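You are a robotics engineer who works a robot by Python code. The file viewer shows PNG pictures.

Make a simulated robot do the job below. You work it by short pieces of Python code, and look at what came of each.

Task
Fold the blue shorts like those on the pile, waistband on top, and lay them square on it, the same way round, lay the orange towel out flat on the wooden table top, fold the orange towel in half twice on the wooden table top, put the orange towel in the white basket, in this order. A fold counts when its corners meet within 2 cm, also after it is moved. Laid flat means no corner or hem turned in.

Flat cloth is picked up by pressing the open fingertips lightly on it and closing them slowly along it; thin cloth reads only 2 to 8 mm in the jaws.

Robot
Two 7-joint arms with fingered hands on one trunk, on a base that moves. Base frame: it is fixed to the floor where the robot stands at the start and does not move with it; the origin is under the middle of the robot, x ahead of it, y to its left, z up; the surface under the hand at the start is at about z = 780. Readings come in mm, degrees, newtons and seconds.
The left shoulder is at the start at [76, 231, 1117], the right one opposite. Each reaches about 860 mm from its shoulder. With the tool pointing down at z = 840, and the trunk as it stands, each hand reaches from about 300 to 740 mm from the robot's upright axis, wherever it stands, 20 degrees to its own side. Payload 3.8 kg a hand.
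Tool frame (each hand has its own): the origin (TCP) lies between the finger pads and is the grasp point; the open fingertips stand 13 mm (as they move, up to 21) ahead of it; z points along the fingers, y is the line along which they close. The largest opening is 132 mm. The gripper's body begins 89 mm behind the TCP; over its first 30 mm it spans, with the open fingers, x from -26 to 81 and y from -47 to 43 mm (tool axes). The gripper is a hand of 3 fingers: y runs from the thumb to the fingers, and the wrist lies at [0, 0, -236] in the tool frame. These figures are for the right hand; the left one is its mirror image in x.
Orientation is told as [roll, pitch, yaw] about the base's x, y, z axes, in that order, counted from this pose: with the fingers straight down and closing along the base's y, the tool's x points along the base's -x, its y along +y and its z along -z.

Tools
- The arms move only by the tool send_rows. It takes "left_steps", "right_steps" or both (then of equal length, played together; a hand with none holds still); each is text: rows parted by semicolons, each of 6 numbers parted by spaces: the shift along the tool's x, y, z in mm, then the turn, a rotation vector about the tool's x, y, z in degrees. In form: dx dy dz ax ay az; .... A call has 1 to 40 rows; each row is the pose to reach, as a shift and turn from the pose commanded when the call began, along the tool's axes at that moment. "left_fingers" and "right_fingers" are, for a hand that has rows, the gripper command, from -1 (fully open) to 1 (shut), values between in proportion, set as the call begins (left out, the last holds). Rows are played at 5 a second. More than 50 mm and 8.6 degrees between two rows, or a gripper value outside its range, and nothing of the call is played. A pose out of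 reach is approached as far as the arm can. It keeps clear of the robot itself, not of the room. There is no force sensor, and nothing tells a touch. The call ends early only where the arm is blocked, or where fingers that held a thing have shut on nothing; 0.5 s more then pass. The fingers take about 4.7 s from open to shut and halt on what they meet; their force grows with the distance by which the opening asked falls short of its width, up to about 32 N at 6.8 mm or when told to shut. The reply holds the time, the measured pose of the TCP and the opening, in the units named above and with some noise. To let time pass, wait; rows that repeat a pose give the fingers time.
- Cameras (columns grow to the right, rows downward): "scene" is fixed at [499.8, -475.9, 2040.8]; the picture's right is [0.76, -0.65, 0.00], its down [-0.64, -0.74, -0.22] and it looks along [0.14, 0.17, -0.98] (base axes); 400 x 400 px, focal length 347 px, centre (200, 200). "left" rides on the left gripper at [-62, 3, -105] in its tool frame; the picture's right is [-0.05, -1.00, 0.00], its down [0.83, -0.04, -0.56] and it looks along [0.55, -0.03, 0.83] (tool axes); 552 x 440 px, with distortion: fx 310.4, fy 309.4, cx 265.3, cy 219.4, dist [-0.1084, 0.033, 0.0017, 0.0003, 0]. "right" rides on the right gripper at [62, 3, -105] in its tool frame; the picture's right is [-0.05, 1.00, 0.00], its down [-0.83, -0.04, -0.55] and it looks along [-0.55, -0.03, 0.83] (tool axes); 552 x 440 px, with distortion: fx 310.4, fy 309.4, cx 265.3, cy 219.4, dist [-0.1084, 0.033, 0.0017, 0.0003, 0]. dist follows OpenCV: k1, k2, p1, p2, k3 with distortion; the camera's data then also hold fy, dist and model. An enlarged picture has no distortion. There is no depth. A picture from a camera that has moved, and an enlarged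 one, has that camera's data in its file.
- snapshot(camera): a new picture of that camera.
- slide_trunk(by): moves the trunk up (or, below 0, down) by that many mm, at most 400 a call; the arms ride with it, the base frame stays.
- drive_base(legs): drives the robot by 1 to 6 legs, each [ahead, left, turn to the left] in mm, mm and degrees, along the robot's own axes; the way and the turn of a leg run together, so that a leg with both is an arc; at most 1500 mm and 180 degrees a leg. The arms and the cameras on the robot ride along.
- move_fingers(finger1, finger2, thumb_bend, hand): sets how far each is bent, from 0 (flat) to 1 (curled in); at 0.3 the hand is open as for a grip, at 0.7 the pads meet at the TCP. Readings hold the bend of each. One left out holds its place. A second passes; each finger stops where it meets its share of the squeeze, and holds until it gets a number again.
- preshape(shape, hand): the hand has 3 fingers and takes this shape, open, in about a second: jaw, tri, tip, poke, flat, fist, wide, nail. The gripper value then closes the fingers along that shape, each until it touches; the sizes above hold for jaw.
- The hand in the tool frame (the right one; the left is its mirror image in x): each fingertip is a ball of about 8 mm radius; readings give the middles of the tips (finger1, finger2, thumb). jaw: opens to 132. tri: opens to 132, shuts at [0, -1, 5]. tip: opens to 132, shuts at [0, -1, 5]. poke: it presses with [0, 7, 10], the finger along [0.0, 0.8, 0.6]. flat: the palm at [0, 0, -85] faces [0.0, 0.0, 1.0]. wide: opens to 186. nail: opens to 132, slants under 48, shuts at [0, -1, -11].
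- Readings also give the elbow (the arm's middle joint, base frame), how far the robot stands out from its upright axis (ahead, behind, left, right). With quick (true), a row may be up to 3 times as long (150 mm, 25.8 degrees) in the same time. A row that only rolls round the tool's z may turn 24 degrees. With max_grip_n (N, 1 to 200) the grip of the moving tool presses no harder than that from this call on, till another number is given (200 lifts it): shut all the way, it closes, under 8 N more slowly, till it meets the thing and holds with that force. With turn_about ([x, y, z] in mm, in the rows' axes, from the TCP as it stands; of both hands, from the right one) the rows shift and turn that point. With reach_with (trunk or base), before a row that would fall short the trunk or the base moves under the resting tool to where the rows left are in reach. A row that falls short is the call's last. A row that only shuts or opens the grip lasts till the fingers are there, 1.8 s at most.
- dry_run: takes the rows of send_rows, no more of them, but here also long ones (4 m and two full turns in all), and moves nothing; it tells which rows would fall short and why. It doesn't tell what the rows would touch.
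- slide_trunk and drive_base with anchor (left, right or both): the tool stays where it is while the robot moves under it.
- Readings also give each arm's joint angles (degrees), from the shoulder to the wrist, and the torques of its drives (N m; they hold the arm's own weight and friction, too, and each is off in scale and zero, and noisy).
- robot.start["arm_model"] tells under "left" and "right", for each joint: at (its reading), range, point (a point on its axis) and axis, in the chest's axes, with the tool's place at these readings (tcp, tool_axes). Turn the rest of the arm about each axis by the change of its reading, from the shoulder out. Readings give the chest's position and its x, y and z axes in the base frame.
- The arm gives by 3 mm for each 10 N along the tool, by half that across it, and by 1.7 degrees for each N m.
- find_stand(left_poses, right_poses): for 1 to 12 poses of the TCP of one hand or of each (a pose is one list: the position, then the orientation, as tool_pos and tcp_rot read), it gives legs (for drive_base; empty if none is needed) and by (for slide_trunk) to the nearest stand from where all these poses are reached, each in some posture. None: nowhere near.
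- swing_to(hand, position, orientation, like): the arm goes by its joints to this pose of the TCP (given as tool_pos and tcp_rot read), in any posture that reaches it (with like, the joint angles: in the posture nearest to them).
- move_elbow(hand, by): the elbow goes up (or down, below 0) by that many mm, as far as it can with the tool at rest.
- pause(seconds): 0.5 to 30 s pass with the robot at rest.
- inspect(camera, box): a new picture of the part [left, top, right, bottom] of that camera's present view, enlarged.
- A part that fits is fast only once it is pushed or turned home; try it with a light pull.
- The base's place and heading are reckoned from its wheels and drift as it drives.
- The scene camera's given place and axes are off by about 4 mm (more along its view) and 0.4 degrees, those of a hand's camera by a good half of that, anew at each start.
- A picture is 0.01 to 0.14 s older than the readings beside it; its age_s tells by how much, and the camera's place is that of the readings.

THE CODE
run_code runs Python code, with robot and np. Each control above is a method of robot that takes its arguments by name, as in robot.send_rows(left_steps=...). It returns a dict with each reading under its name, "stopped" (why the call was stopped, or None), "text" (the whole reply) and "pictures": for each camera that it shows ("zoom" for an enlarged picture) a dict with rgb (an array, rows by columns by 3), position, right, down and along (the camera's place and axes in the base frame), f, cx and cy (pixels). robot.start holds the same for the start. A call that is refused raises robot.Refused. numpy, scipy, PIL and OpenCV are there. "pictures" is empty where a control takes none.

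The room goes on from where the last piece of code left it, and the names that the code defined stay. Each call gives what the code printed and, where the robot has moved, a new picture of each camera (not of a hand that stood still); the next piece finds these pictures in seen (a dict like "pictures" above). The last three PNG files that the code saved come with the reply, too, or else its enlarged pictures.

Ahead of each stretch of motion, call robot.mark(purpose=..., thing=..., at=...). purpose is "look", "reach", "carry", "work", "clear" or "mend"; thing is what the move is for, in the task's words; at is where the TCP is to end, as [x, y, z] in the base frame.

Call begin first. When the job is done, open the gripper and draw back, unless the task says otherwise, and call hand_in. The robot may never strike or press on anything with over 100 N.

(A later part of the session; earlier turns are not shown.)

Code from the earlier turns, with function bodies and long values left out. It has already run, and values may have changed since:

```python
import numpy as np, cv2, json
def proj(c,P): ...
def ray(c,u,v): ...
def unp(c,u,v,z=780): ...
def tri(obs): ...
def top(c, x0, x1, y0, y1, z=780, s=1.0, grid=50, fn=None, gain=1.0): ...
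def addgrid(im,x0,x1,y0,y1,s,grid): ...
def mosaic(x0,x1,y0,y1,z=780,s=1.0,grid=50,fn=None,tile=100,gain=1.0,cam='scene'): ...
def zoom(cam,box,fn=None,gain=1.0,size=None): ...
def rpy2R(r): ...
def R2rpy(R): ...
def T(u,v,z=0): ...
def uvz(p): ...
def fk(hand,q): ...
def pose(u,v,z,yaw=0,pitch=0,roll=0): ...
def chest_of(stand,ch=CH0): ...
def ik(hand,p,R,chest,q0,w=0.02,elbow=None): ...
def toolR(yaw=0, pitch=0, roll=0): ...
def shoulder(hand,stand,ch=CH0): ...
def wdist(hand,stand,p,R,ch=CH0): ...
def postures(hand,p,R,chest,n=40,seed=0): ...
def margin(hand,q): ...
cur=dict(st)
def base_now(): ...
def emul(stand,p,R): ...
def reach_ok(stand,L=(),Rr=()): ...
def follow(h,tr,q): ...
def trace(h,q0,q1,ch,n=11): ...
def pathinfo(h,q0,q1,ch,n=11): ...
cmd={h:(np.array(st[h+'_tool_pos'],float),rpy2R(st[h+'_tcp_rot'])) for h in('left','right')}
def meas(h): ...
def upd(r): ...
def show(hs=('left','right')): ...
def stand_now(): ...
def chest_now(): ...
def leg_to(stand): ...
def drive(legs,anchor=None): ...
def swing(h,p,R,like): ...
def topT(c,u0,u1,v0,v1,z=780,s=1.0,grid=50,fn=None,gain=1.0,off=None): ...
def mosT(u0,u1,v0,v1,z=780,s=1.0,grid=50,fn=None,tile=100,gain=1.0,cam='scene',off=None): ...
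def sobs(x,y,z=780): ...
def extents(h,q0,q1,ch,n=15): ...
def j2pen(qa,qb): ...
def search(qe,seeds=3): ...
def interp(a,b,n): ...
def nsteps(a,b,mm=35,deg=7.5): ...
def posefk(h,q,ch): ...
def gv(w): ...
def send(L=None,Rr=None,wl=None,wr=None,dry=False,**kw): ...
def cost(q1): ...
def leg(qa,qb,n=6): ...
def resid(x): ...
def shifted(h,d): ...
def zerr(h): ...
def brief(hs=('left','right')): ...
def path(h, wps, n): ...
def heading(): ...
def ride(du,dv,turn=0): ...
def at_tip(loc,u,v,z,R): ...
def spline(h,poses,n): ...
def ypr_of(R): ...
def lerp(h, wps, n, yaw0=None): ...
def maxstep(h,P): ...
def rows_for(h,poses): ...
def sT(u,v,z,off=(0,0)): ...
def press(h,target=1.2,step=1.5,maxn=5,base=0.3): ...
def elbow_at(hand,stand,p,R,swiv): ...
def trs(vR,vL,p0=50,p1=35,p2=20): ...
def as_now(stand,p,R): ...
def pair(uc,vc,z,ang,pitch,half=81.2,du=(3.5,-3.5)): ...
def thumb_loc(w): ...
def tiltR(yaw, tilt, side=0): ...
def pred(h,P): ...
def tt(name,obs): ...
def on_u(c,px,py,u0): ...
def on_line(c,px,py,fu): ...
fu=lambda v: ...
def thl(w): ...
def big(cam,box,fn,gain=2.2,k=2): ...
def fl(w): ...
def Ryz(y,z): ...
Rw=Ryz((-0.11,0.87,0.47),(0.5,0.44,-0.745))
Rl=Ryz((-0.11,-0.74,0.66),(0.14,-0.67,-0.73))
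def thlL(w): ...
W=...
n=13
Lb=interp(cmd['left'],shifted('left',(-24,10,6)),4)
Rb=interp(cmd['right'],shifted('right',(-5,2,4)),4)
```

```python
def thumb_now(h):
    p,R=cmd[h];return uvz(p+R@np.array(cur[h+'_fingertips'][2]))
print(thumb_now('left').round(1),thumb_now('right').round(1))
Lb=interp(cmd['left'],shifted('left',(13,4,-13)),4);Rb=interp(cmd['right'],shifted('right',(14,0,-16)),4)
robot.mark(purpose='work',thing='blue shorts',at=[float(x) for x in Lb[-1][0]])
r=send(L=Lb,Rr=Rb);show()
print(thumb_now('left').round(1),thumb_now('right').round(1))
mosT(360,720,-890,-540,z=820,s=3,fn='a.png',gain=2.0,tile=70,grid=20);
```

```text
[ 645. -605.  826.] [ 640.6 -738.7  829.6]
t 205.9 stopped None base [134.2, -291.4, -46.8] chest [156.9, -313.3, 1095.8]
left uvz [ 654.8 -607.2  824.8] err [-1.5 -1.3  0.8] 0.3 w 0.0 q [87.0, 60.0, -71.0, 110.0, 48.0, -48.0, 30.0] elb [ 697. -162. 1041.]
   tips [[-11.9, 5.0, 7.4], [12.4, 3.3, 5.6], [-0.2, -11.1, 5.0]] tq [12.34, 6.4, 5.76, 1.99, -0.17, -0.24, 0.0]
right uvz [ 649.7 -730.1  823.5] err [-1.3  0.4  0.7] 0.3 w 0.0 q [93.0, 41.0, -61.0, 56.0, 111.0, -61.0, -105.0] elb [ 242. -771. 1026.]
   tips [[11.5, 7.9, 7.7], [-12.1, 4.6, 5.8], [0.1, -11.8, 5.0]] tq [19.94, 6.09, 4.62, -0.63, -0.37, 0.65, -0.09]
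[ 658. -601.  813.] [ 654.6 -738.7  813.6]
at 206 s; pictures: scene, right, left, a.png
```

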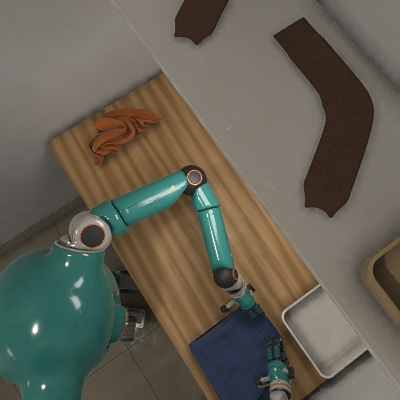

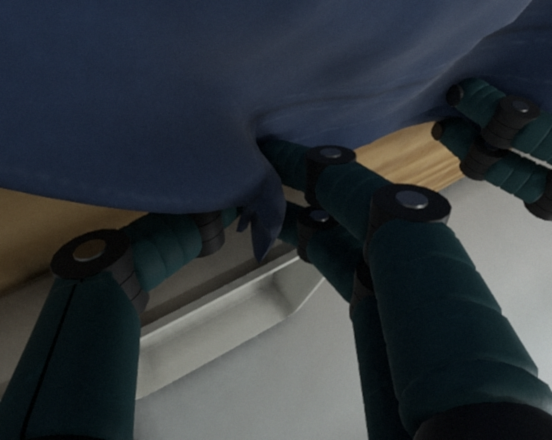

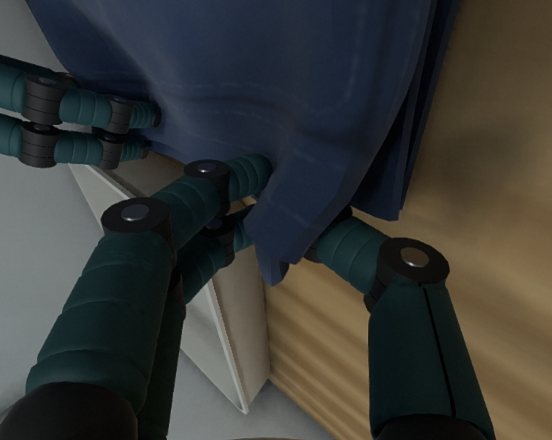

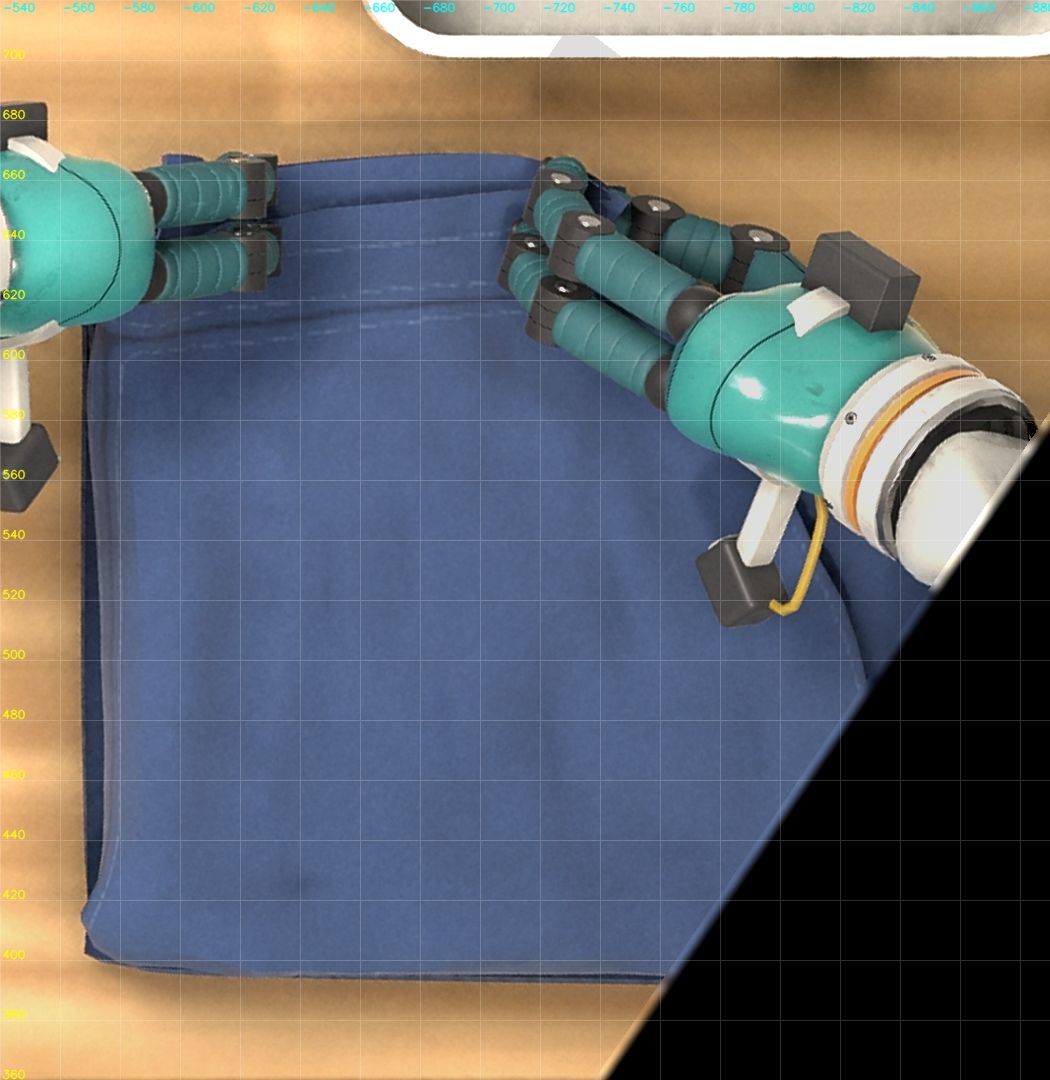

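```python
def release_side(h,dv,du,R,thf,wend=48,n=9):
    t0=thumb_now(h);P=[cmd[h]]
    for i in range(1,n+1):
        f=i/n;w=min(wend,2+28*0.2*i)
        P.append(at_tip(thf(w),t0[0]+du*f,t0[1]+dv*f,t0[2]-1*min(1,3*f),R))
    return P
Lb=release_side('left',50,0,Rl,thlL);Rb=release_side('right',-42,0,Rw,thl)
Lb+=interp(Lb[-1],(Lb[-1][0]+T(0,16,22),Rl),1)+interp((Lb[-1][0]+T(0,16,22),Rl),(Lb[-1][0]+T(-10,70,80),toolR(170,5,-25)),3)
Rb+=interp(Rb[-1],(Rb[-1][0]+T(-2,-6,24),Rw),1)+interp((Rb[-1][0]+T(-2,-6,24),Rw),(Rb[-1][0]+T(-110,0,85),toolR(3,22,15)),3)
print(maxstep('left',Lb),maxstep('right',Rb));pred('right',Rb)
robot.mark(purpose='clear',thing='blue shorts',at=[float(x) for x in Lb[-1][0]])
r=send(L=Lb,Rr=Rb,wl=48,wr=48);show()
mosT(360,720,-890,-540,z=815,s=3,fn='a.png',gain=2.0,tile=70,grid=20);
```

```text
(np.float64(27.2), np.float64(6.2)) (np.float64(41.4), np.float64(5.5))
right [ 651. -731.  823.] [  93.   41.  -61.   56.  111.  -61. -106.] 0.0 elb [ 242. -770. 1025.]
right [ 651. -736.  823.] [  93.   41.  -61.   54.  112.  -61. -107.] 0.0 elb [ 244. -769. 1026.]
right [ 651. -741.  826.] [  93.   41.  -61.   53.  112.  -62. -108.] 0.0 elb [ 244. -769. 1027.]
right [ 650. -745.  828.] [  93.   41.  -61.   53.  112.  -63. -108.] 0.0 elb [ 245. -769. 1029.]
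right [ 650. -750.  831.] [  94.   41.  -60.   52.  113.  -63. -109.] 0.0 elb [ 246. -769. 1030.]
right [ 648. -760.  855.] [  96.   42.  -60.   51.  113.  -66. -109.] 0.0 elb [ 245. -772. 1043.]
right [ 576. -756.  896.] [ 98.  58. -64.  78. 106. -67. -91.] 0.0 elb [ 178. -809. 1086.]
right [ 540. -754.  916.] [100.  63. -65.  88. 103. -70. -85.] 0.0 elb [ 153. -817. 1108.]
t 210.0 stopped None base [134.3, -291.4, -46.8] chest [157.7, -313.9, 1094.7]
left uvz [ 643.9 -502.   916.4] err [-0.1  0.4 -0.4] 0.3 w 48.6 q [102.0, 75.0, -69.0, 121.0, 82.0, -67.0, 15.0] elb [ 699. -113. 1136.]
   tips [[-12.4, 32.3, 4.8], [11.9, 31.9, 4.6], [-0.2, -32.7, 3.9]] tq [12.91, 3.22, 6.39, 0.44, -0.31, 0.31, 0.05]
right uvz [ 538.8 -754.1  915.8] err [-0.7 -0.5 -0.2] 0.4 w 49.6 q [101.0, 64.0, -65.0, 89.0, 103.0, -69.0, -84.0] elb [ 150. -818. 1109.]
   tips [[12.3, 32.1, 4.9], [-11.8, 32.0, 5.0], [0.1, -33.8, 4.7]] tq [18.61, 4.25, 6.37, -0.52, 0.25, 0.29, -0.02]
at 210 s; pictures: scene, right, left, a.png
```

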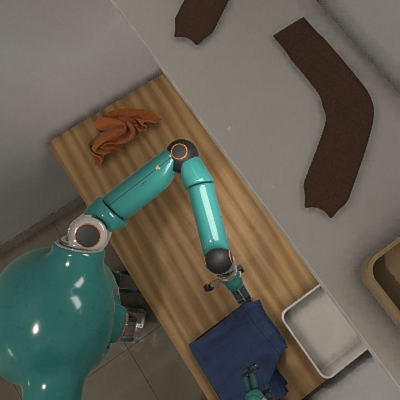

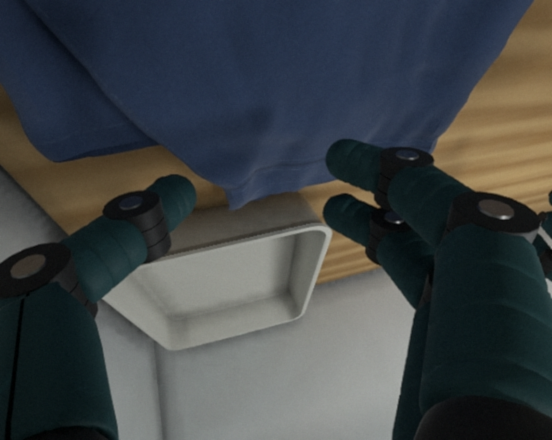

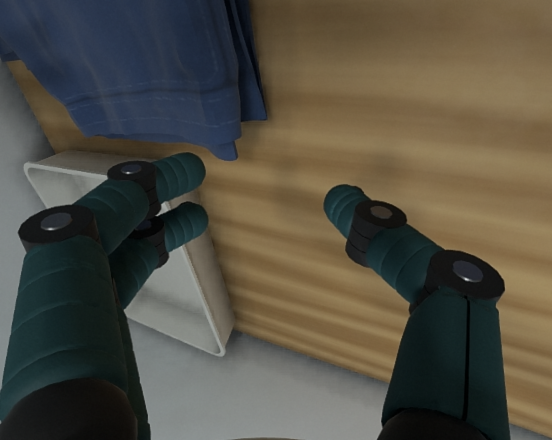

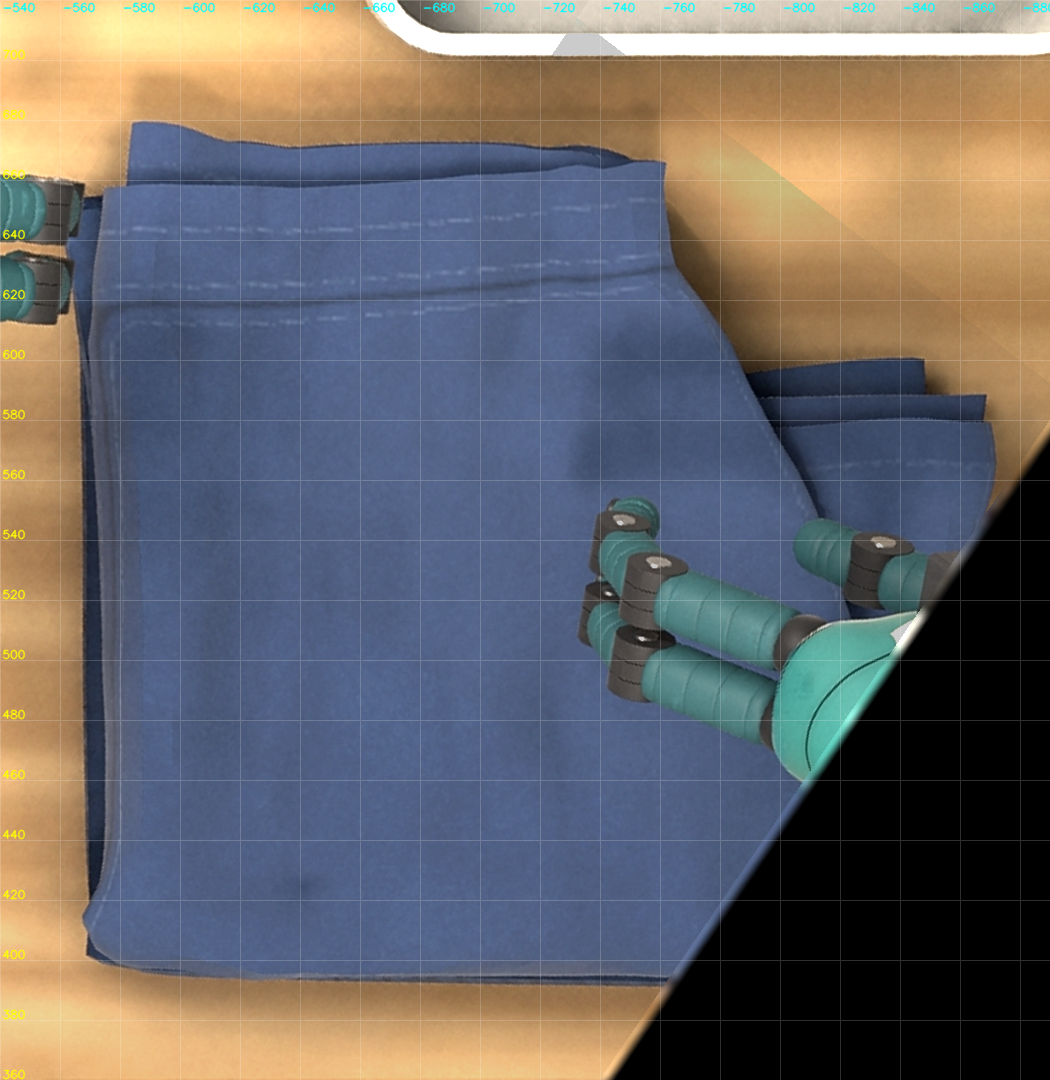

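```python
zr=big('right',[200,160,280,225],'r.png',gain=2.8)
zl=big('left',[50,90,140,160],'l.png',gain=2.8)
zr2=big('right',[20,110,110,180],'r2.png',gain=2.8)
```

```text
at 210 s; pictures: r.png, l.png, r2.png
```

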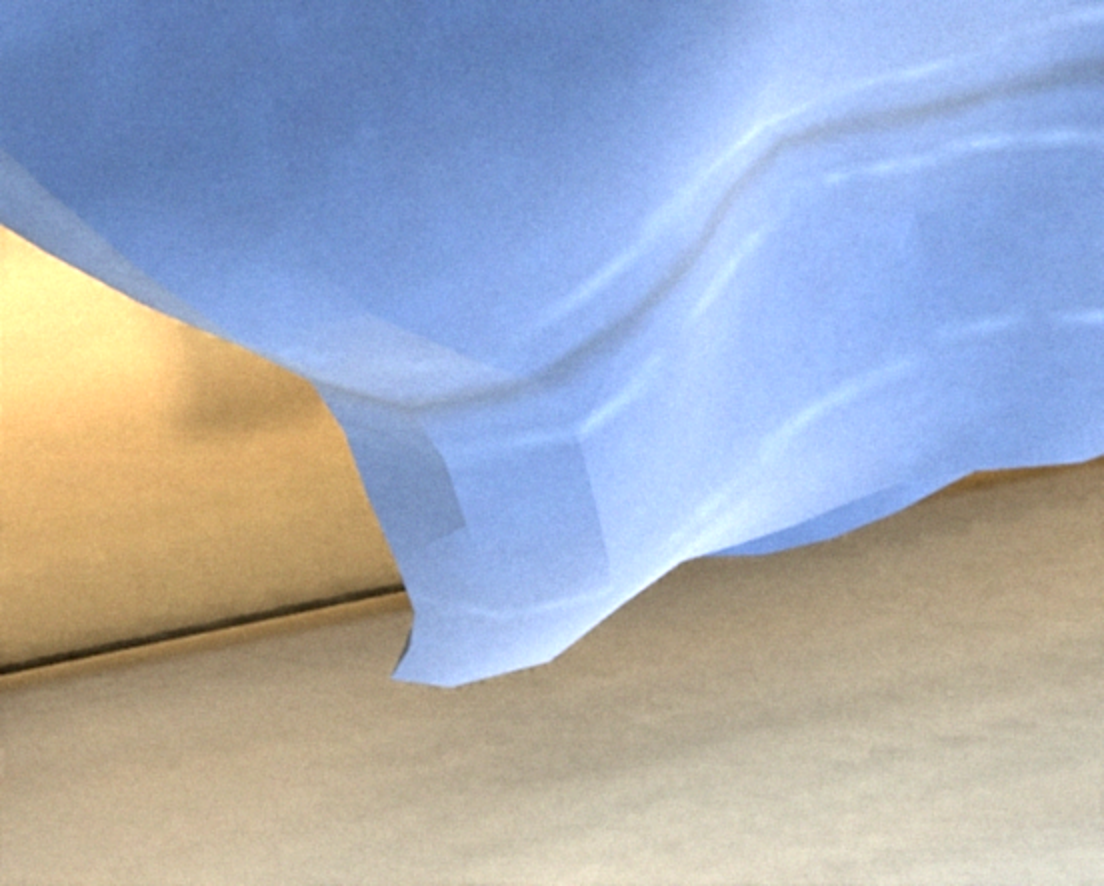

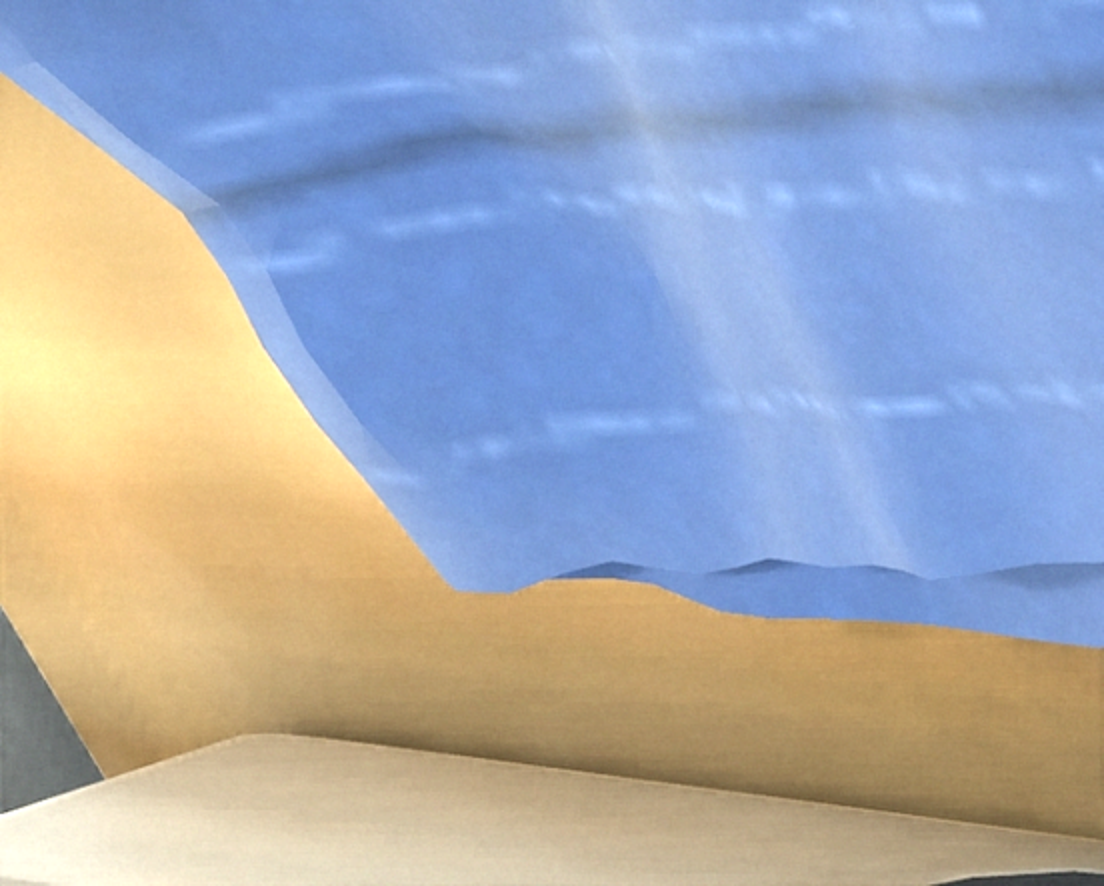

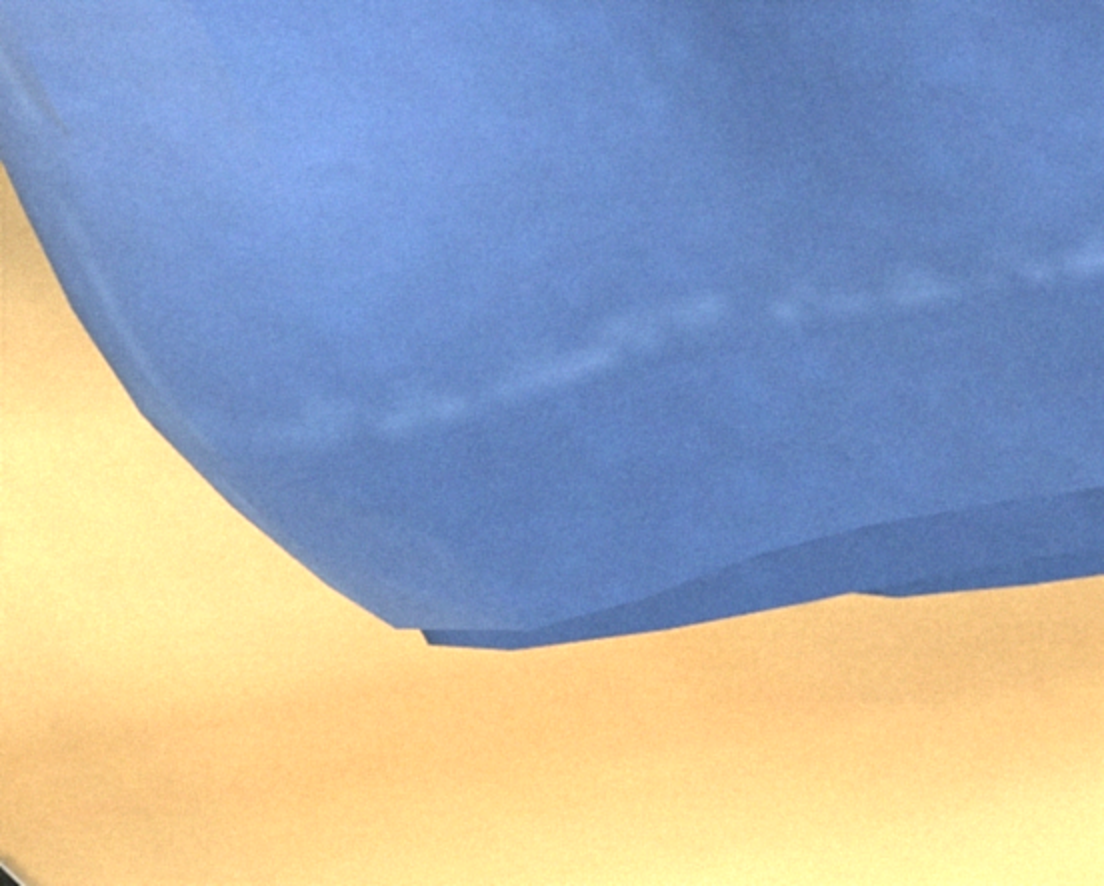

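```python
mosT(620,700,-790,-690,z=812,s=10,fn='a.png',gain=2.8,tile=36,grid=10)
tt('top',[(zr,392/2,680/2),sT(666,-761,815,(4,2))])
tt('top L',[(zr,392/2,680/2),(zl,455/2,590/2)])
tt('hem in',[(zr2,397/2,628/2),sT(579,-870,815,(4,-4))])
tt('hem out',[(zr2,430/2,644/2),sT(588.5,-868,815,(4,-4))]);
```

```text
top [ 670.5 -761.1  817.5] [2.7 2.7]
top L [ 677.1 -763.6  814.5] [0.6 0.6]
hem in [ 583.1 -875.3  811.7] [0. 0.]
hem out [ 592.5 -878.4  801.9] [1.4 1.4]
at 210 s; pictures: a.png
```

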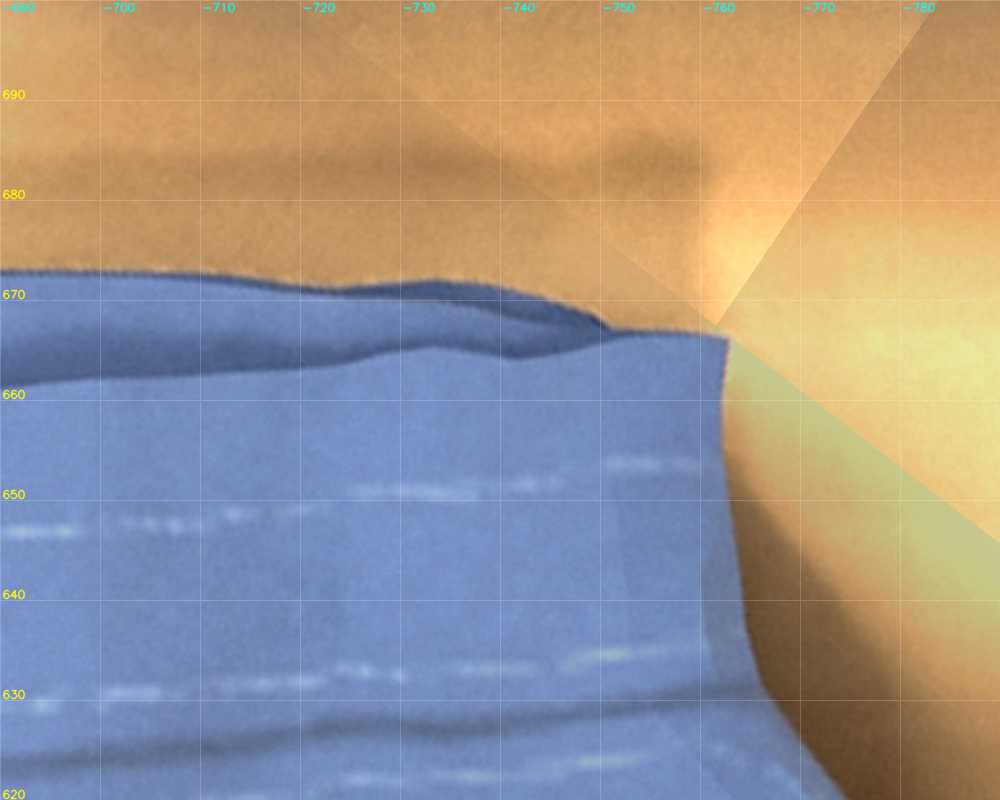

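```python
print(stand_now())
st=stand_now()
robot.mark(purpose='reach',thing='orange towel',at=[float(x) for x in T(700,-136,916)])
r=ride(188-st[0],-270-st[1],-st[2]);show();print(stand_now())
mosT(340,900,-620,360,z=780,s=1.2,fn='a.png',gain=1.4,tile=130,grid=100);
```

```text
(np.float64(166.42411670933373), np.float64(-274.3236471351277), -40.3)
t 212.3 stopped None base [156.5, -285.2, -6.6] chest [190.2, -290.4, 1095.0]
left uvz [ 701.3 -134.2  916.8] err [0. 0. 0.] 0.0 w 48.6 q [102.0, 75.0, -69.0, 121.0, 82.0, -67.0, 15.0] elb [ 493.  199. 1136.]
   tips [[-12.4, 32.3, 4.8], [11.9, 31.9, 4.6], [-0.2, -32.7, 3.9]] tq [13.04, 3.0, 6.22, 0.34, -0.26, 0.19, 0.1]
right uvz [ 783.9 -393.7  915.7] err [0. 0. 0.] 0.0 w 49.6 q [101.0, 64.0, -65.0, 89.0, 103.0, -70.0, -85.0] elb [ 530. -692. 1109.]
   tips [[12.3, 32.1, 4.9], [-11.8, 32.0, 5.0], [0.1, -33.8, 4.7]] tq [17.44, 4.58, 6.09, -0.04, 0.22, 0.4, -0.04]
(np.float64(187.77955197999293), np.float64(-265.6503902842853), -0.09999999999999964)
at 212 s; pictures: scene, right, left, a.png
```

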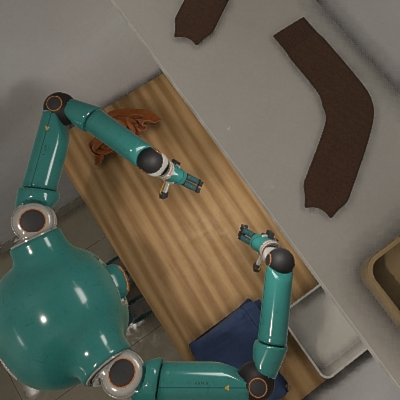

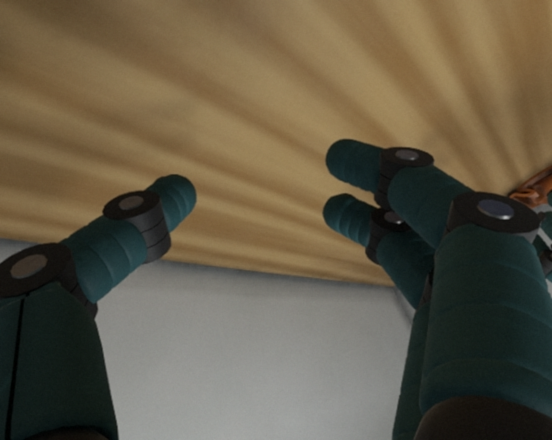

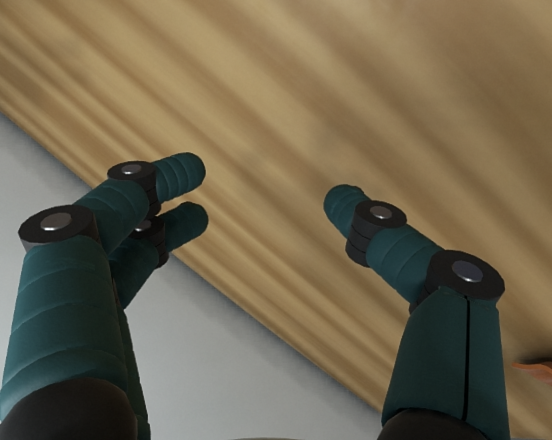

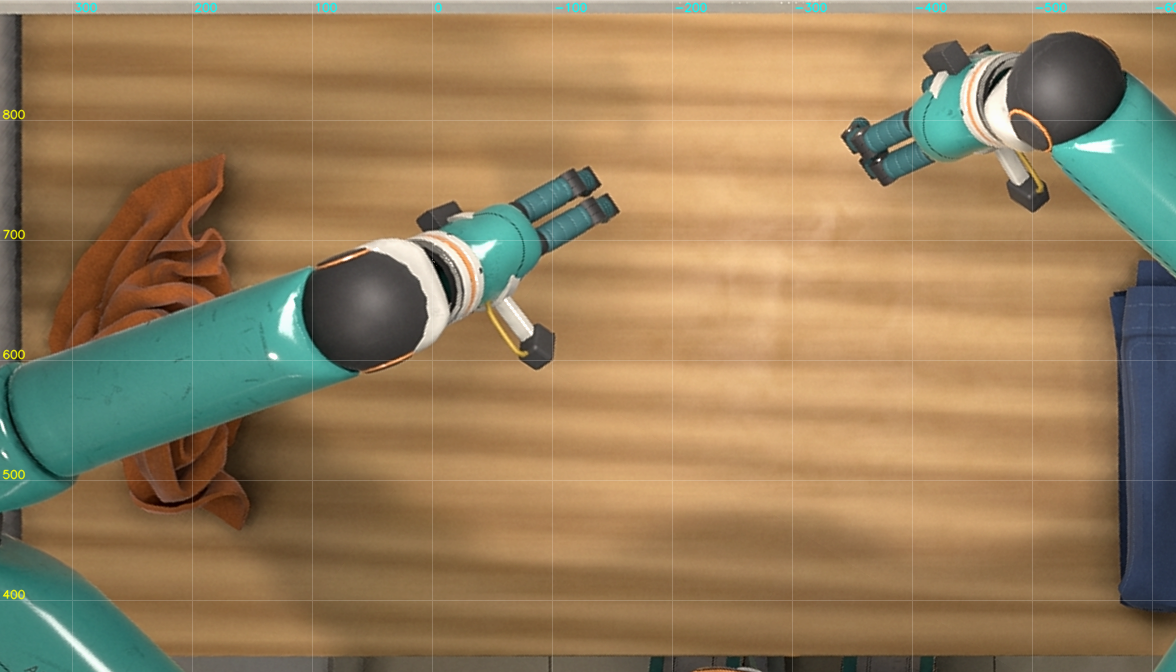

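```python
Lb=lerp('left',[(735,20,905,195,6,-5),(748,120,875,180,8,12)],[5,4],yaw0=210)
print(maxstep('left',Lb));pred('left',Lb)
Rb=lerp('right',[(640,-420,960,40,25,0)],[9])
pred('right',Rb)
send(L=Lb,dry=True);
```

```text
(np.float64(34.5), np.float64(6.9))
left [ 710. -101.  916.] [102.  77. -68. 116.  90. -69.   2.] 0.0 elb [ 482.  208. 1139.]
left [717. -69. 914.] [101.  78. -68. 110.  95. -72.  -9.] 0.0 elb [ 477.  212. 1140.]
left [724. -38. 912.] [101.  79. -69. 105.  97. -76. -18.] 0.0 elb [ 475.  214. 1140.]
left [730.  -8. 909.] [101.  79. -69. 101.  98. -79. -26.] 0.0 elb [ 473.  216. 1141.]
left [735.  20. 905.] [101.  80. -70.  98.  97. -81. -33.] 0.0 elb [ 470.  218. 1142.]
left [739.  47. 900.] [101.  81. -71.  97.  95. -82. -38.] 0.0 elb [ 467.  221. 1142.]
left [743.  73. 893.] [101.  81. -73.  96.  92. -83. -44.] 0.0 elb [ 465.  222. 1142.]
left [746.  97. 885.] [100.  82. -74.  95.  88. -84. -48.] 0.0 elb [ 463.  224. 1140.]
left [748. 120. 875.] [100.  82. -76.  96.  82. -84. -52.] 0.0 elb [ 461.  225. 1139.]
left [748. 120. 875.] [100.  82. -76.  96.  82. -84. -52.] 0.0 elb [ 461.  225. 1139.]
right [ 768. -397.  921.] [102.  66. -66.  95. 100. -69. -79.] 0.0 elb [ 522. -702. 1118.]
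right [ 752. -400.  926.] [103.  69. -67. 101.  96. -70. -73.] 0.0 elb [ 516. -709. 1127.]
right [ 736. -402.  930.] [104.  70. -67. 107.  93. -71. -68.] 0.0 elb [ 510. -714. 1135.]
right [ 720. -405.  935.] [105.  72. -68. 112.  90. -73. -63.] 0.0 elb [ 506. -718. 1142.]
right [ 704. -408.  940.] [107.  73. -68. 117.  87. -75. -58.] 0.0 elb [ 502. -721. 1149.]
right [ 688. -411.  945.] [108.  73. -69. 122.  85. -78. -54.] 0.0 elb [ 500. -722. 1155.]
right [ 672. -414.  950.] [110.  74. -69. 127.  83. -81. -49.] 0.0 elb [ 499. -722. 1162.]
right [ 656. -417.  955.] [111.  74. -69. 131.  81. -84. -45.] 0.0 elb [ 499. -720. 1168.]
right [ 640. -420.  960.] [113.  73. -69. 135.  80. -88. -41.] 0.0 elb [ 500. -716. 1174.]
right [ 640. -420.  960.] [113.  73. -69. 135.  80. -88. -41.] 0.0 elb [ 500. -716. 1174.]
every row is in reach
left fingertips at the last pose, as now bent (base frame): [[742.0, 7.0, 862.0], [766.0, 3.0, 865.0], [761.0, 68.0, 878.0]]
at 212 s; pictures: scene
```

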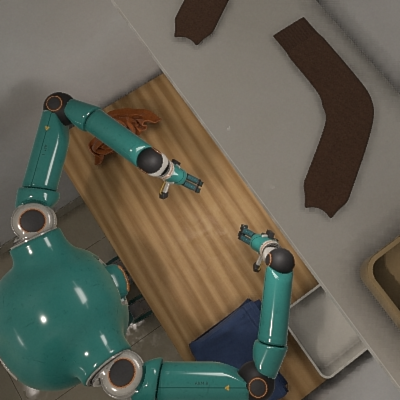

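```python
robot.mark(purpose='reach',thing='orange towel',at=[float(x) for x in Lb[-1][0]])
r=send(L=Lb,wl=80);show(('left',))
c=robot.snapshot(camera='left')['pictures']['left'];uv=proj(c,T(750,180,790));print(uv)
zl=big('left',[uv[0]-110,uv[1]-100,min(552,uv[0]+110),uv[1]+80],'l.png',gain=1.7)
mosT(660,820,60,300,z=790,s=4,fn='a.png',gain=1.5,tile=45,grid=20);
```

```text
t 214.5 stopped None base [156.5, -285.1, -6.6] chest [190.1, -289.9, 1095.0]
left uvz [747.8 121.1 875.3] err [-0.2  1.1  0.3] 0.2 w 78.6 q [99.0, 82.0, -75.0, 96.0, 82.0, -84.0, -52.0] elb [ 460.  226. 1137.]
   tips [[-12.4, 46.8, 4.5], [12.5, 47.6, 4.6], [0.1, -49.2, 4.4]] tq [12.04, 5.27, 6.53, -0.17, -0.2, 0.17, 0.08]
[329.18308488 116.98776892]
at 215 s; pictures: scene, left, l.png, a.png
```

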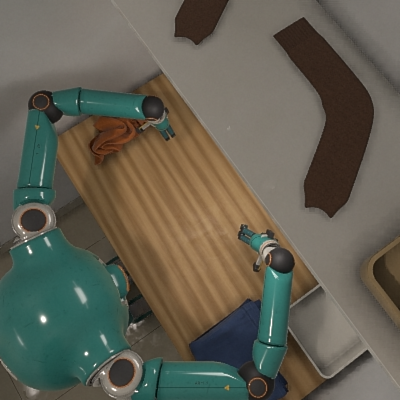

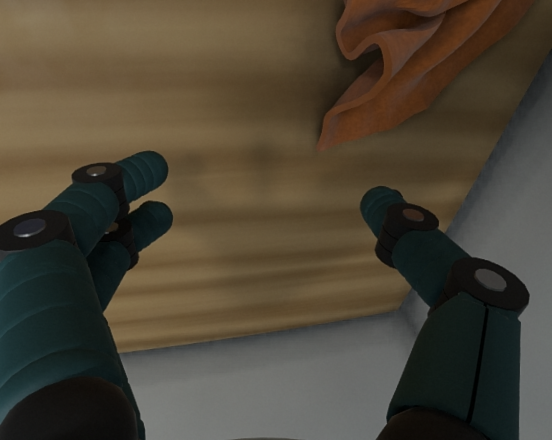

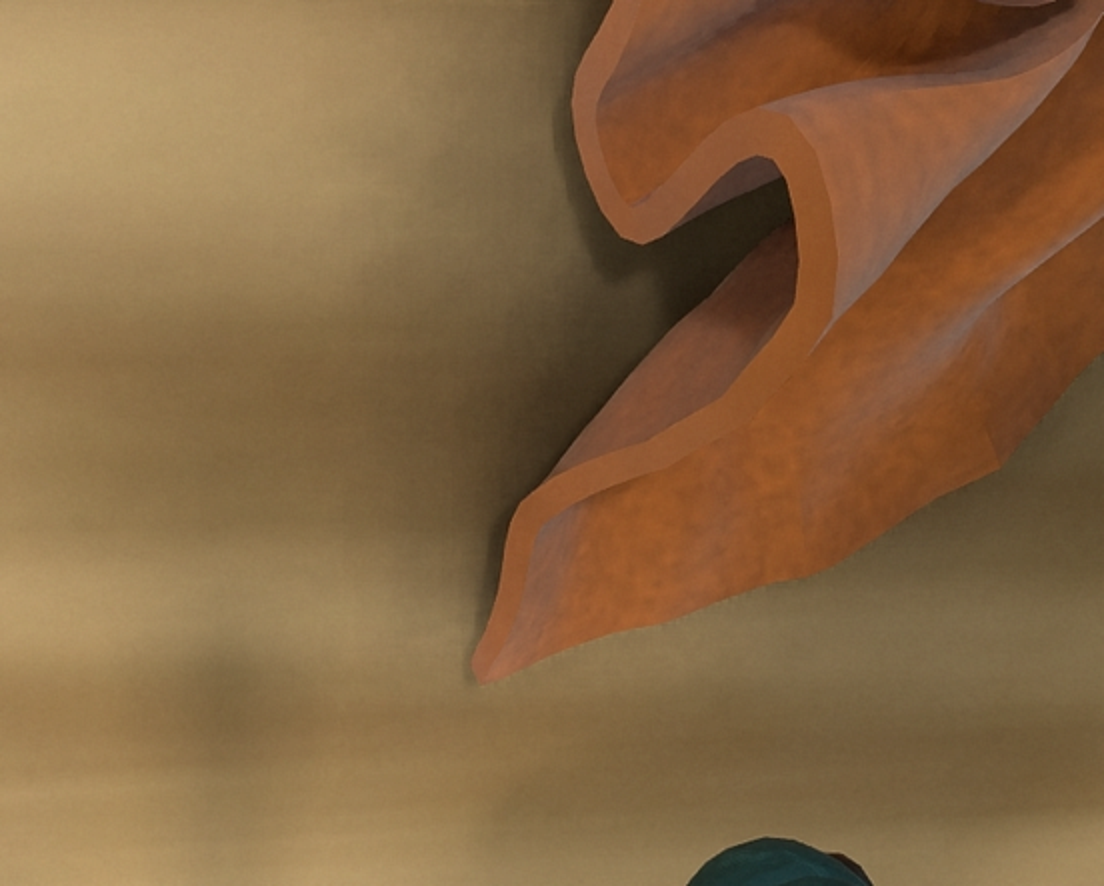

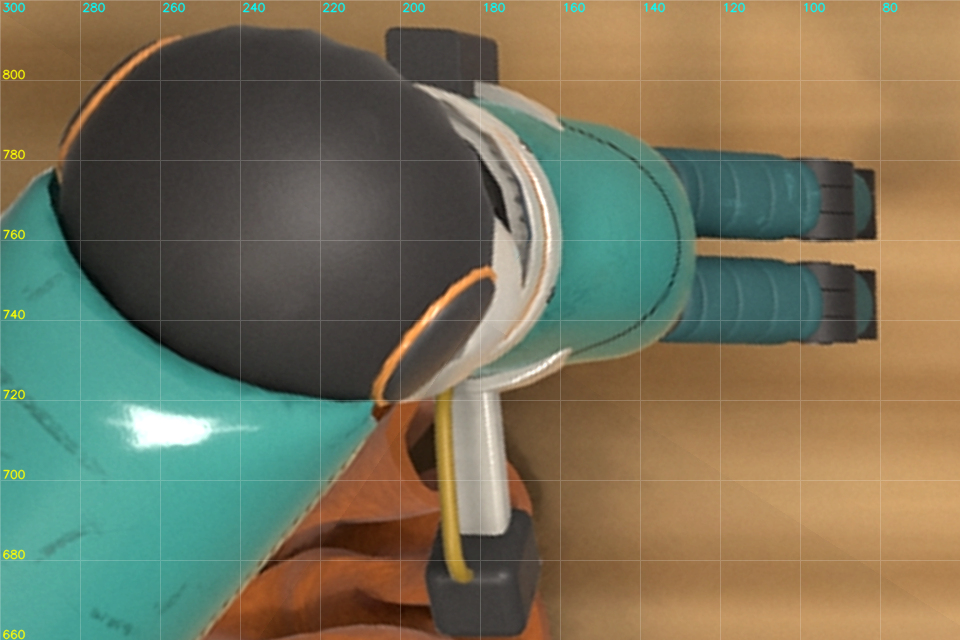

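```python
for z in (783,788): print(z,uvz(unp(zl,482/2,683/2,z)).round(1),uvz(unp(zl,1000/2,467/2,z)).round(1))
for off in [(5,5),(6,9)]:
    print(off)
    tt('tip',[(zl,480/2,672/2),sT(767,164.5,800,off)])
    tt('bend',[(zl,528/2,512/2),sT(741,166.5,800,off)])
    tt('mid',[(zl,735/2,410/2),sT(726,184,800,off)])
    tt('arch',[(zl,812/2,290/2),sT(712,195.5,800,off)])
    tt('arch2',[(zl,770/2,135/2),sT(696,185,800,off)])
    tt('left kink',[(zl,1000/2,467/2),sT(736,239,800,off)])
```

```text
783 [779.5 180.1 783. ] [747.2 257.6 783. ]
788 [776.6 177.8 788. ] [745.1 253.3 788. ]
(5, 5)
tip [774.2 176.  788.3] [1. 1.]
bend [747.2 176.2 792.9] [1.3 1.3]
mid [726.5 184.3 818.5] [4.4 4.4]
arch [713.6 193.1 817.7] [1.7 1.7]
arch2 [696.  174.4 833.7] [1.3 1.3]
left kink [741.5 245.6 796.8] [0. 0.]
(6, 9)
tip [775.  178.2 787.8] [0.9 0.9]
bend [748.2 178.9 791.5] [0.5 0.5]
mid [729.4 191.5 809.1] [3. 3.]
arch [717.2 203.9 802.2] [0.7 0.7]
arch2 [701.4 193.9 800.9] [0.6 0.6]
left kink [744.3 253.4 788.6] [0.8 0.8]
at 215 s; pictures: none, as the robot has not moved
```

```python
Lb=lerp('left',[(751,176,830,180,4,6),(751,186,803,180,2,4),(751,186,796.5,180,2,4)],[4,3,2],yaw0=180)
pred('left',Lb[-1:])
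robot.mark(purpose='reach',thing='orange towel',at=[float(x) for x in Lb[-1][0]])
r=send(L=Lb,wl=42);show(('left',))
zl=big('left',[160,90,390,270],'l.png',gain=1.9)
```

```text
left [751. 186. 796.] [ 89.  80. -75.  78.  91. -75. -71.] 0.0 elb [ 459.  231. 1102.]
left [751. 186. 796.] [ 89.  80. -75.  78.  91. -75. -71.] 0.0 elb [ 459.  231. 1102.]
t 216.6 stopped None base [156.5, -285.2, -6.6] chest [189.8, -289.8, 1096.6]
left uvz [750.9 186.8 796.4] err [-0.1  0.8 -0.1] 0.3 w 41.1 q [90.0, 80.0, -76.0, 78.0, 92.0, -74.0, -71.0] elb [ 458.  231. 1106.]
   tips [[-11.7, 29.2, 5.0], [12.3, 27.7, 5.1], [0.3, -29.2, 4.6]] tq [12.67, 6.84, 6.01, 0.21, -0.13, 0.03, 0.0]
at 217 s; pictures: scene, left, l.png
```

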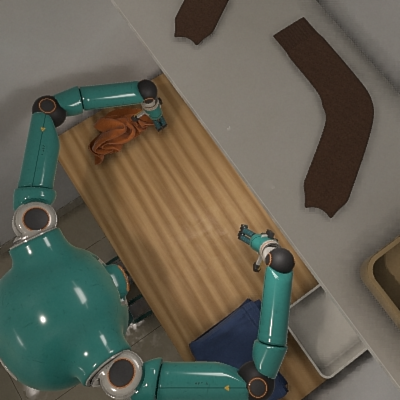

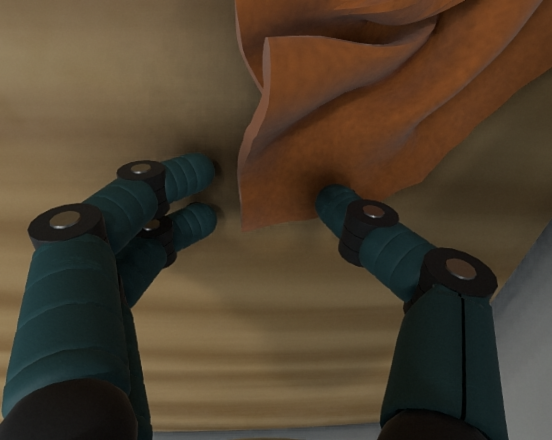

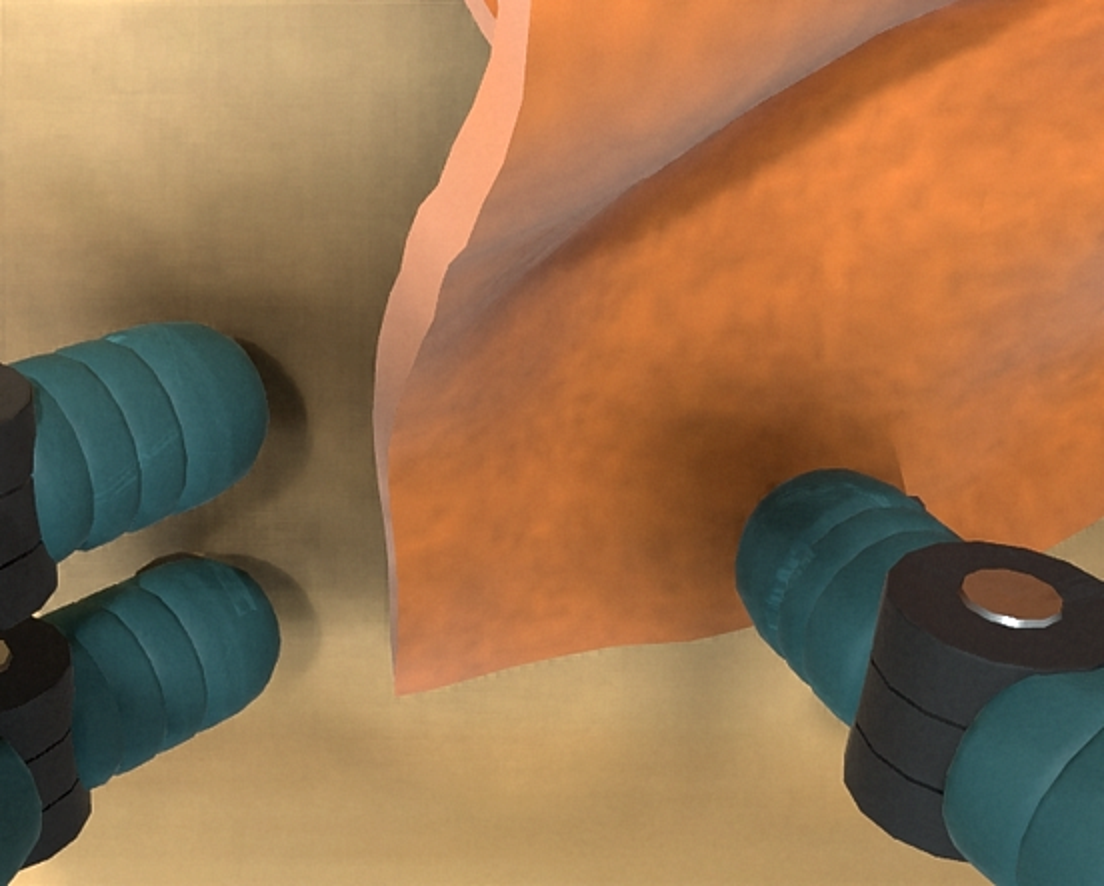

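```python
P=[shifted('left',(0,min(15,2.6*i),-1.5 if i<7 else -1.5+0.8*(i-6))) for i in range(1,10)]
P+=[shifted('left',(0,15,1))]*2
robot.mark(purpose='reach',thing='orange towel',at=[float(x) for x in P[-1][0]])
r=send(L=P,wl=0);show(('left',))
zl=big('left',[160,90,390,270],'l.png',gain=1.9)
```

```text
t 219.3 stopped None base [156.5, -285.2, -6.6] chest [189.8, -289.8, 1096.6]
left uvz [750.6 201.4 797. ] err [-0.4  0.4 -0.5] 0.3 w 0.0 q [89.0, 81.0, -76.0, 76.0, 92.0, -74.0, -74.0] elb [ 455.  233. 1106.]
   tips [[-11.8, 6.6, 6.0], [11.2, -5.4, 1.7], [-0.1, -3.3, 1.4]] tq [12.74, 7.07, 6.35, 0.37, -0.02, 0.07, 0.0]
at 219 s; pictures: scene, left, l.png
```

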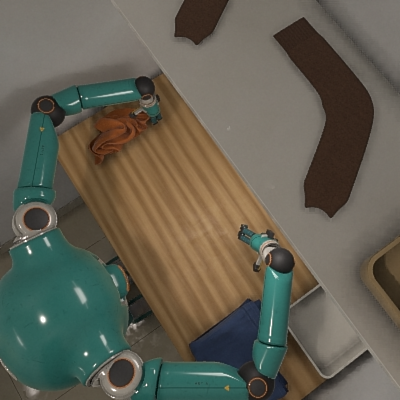

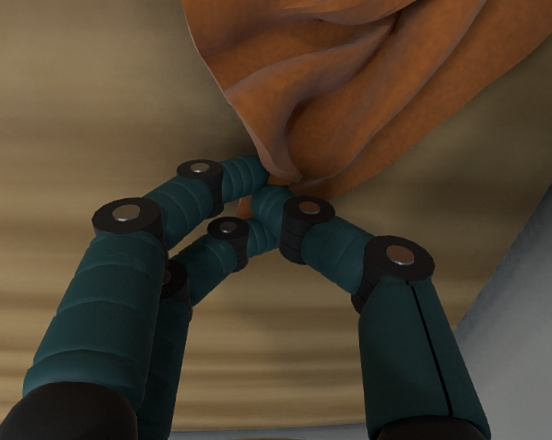

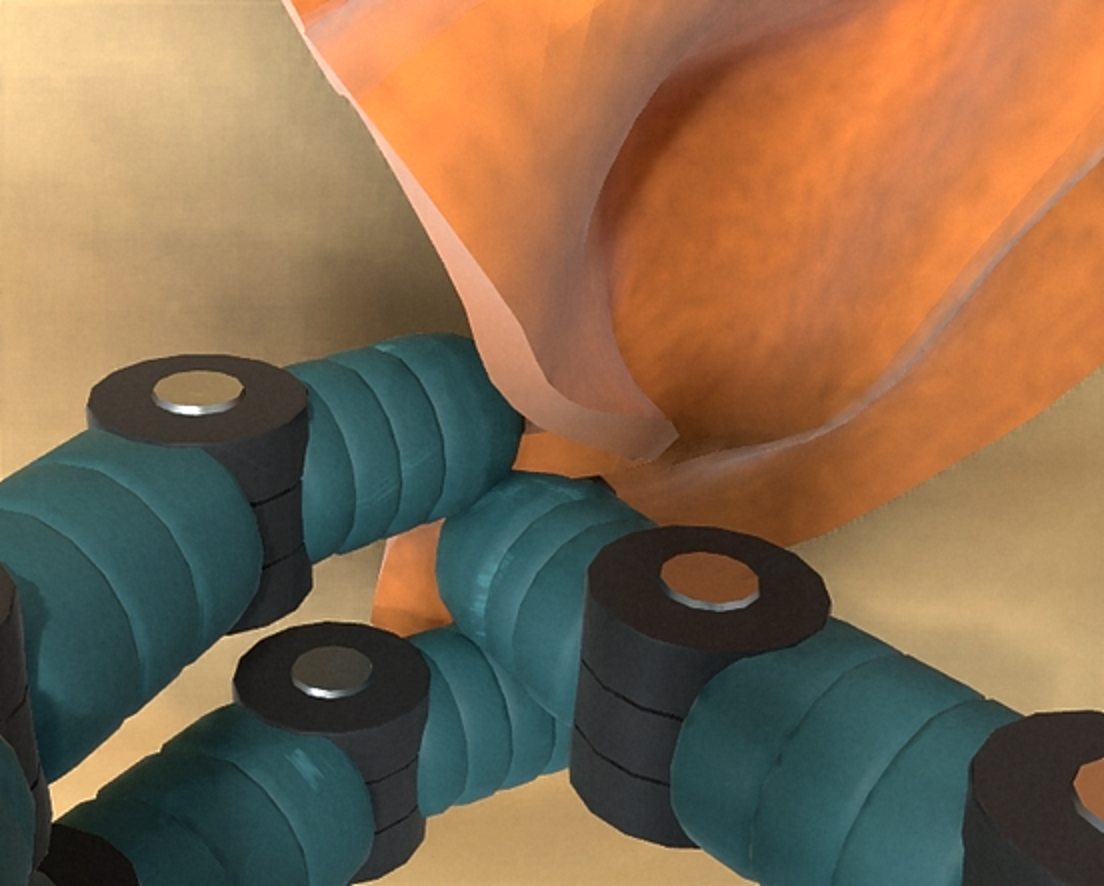

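```python
P=lerp('left',[(750,200,815,180,2,3),(748,196,835,180,2,3)],[2,4],yaw0=180)
robot.mark(purpose='mend',thing='orange towel',at=[float(x) for x in P[-1][0]])
r=send(L=P,wl=50);show(('left',))
zl=big('left',[160,40,420,250],'l.png',gain=1.9)
mosT(660,820,100,300,z=785,s=5,fn='a.png',gain=1.7,tile=150,grid=20,cam='left');
```

```text
t 221.0 stopped None base [156.5, -285.2, -6.6] chest [189.9, -289.8, 1096.6]
left uvz [747.3 196.7 834.9] err [-0.7  0.7 -0.1] 0.2 w 50.9 q [91.0, 83.0, -74.0, 78.0, 94.0, -78.0, -73.0] elb [ 448.  237. 1120.]
   tips [[-12.0, 32.9, 5.5], [11.8, 33.4, 5.2], [0.9, -33.9, 3.7]] tq [12.73, 7.4, 5.98, 0.49, -0.09, -0.11, 0.1]
at 221 s; pictures: scene, left, l.png, a.png
```

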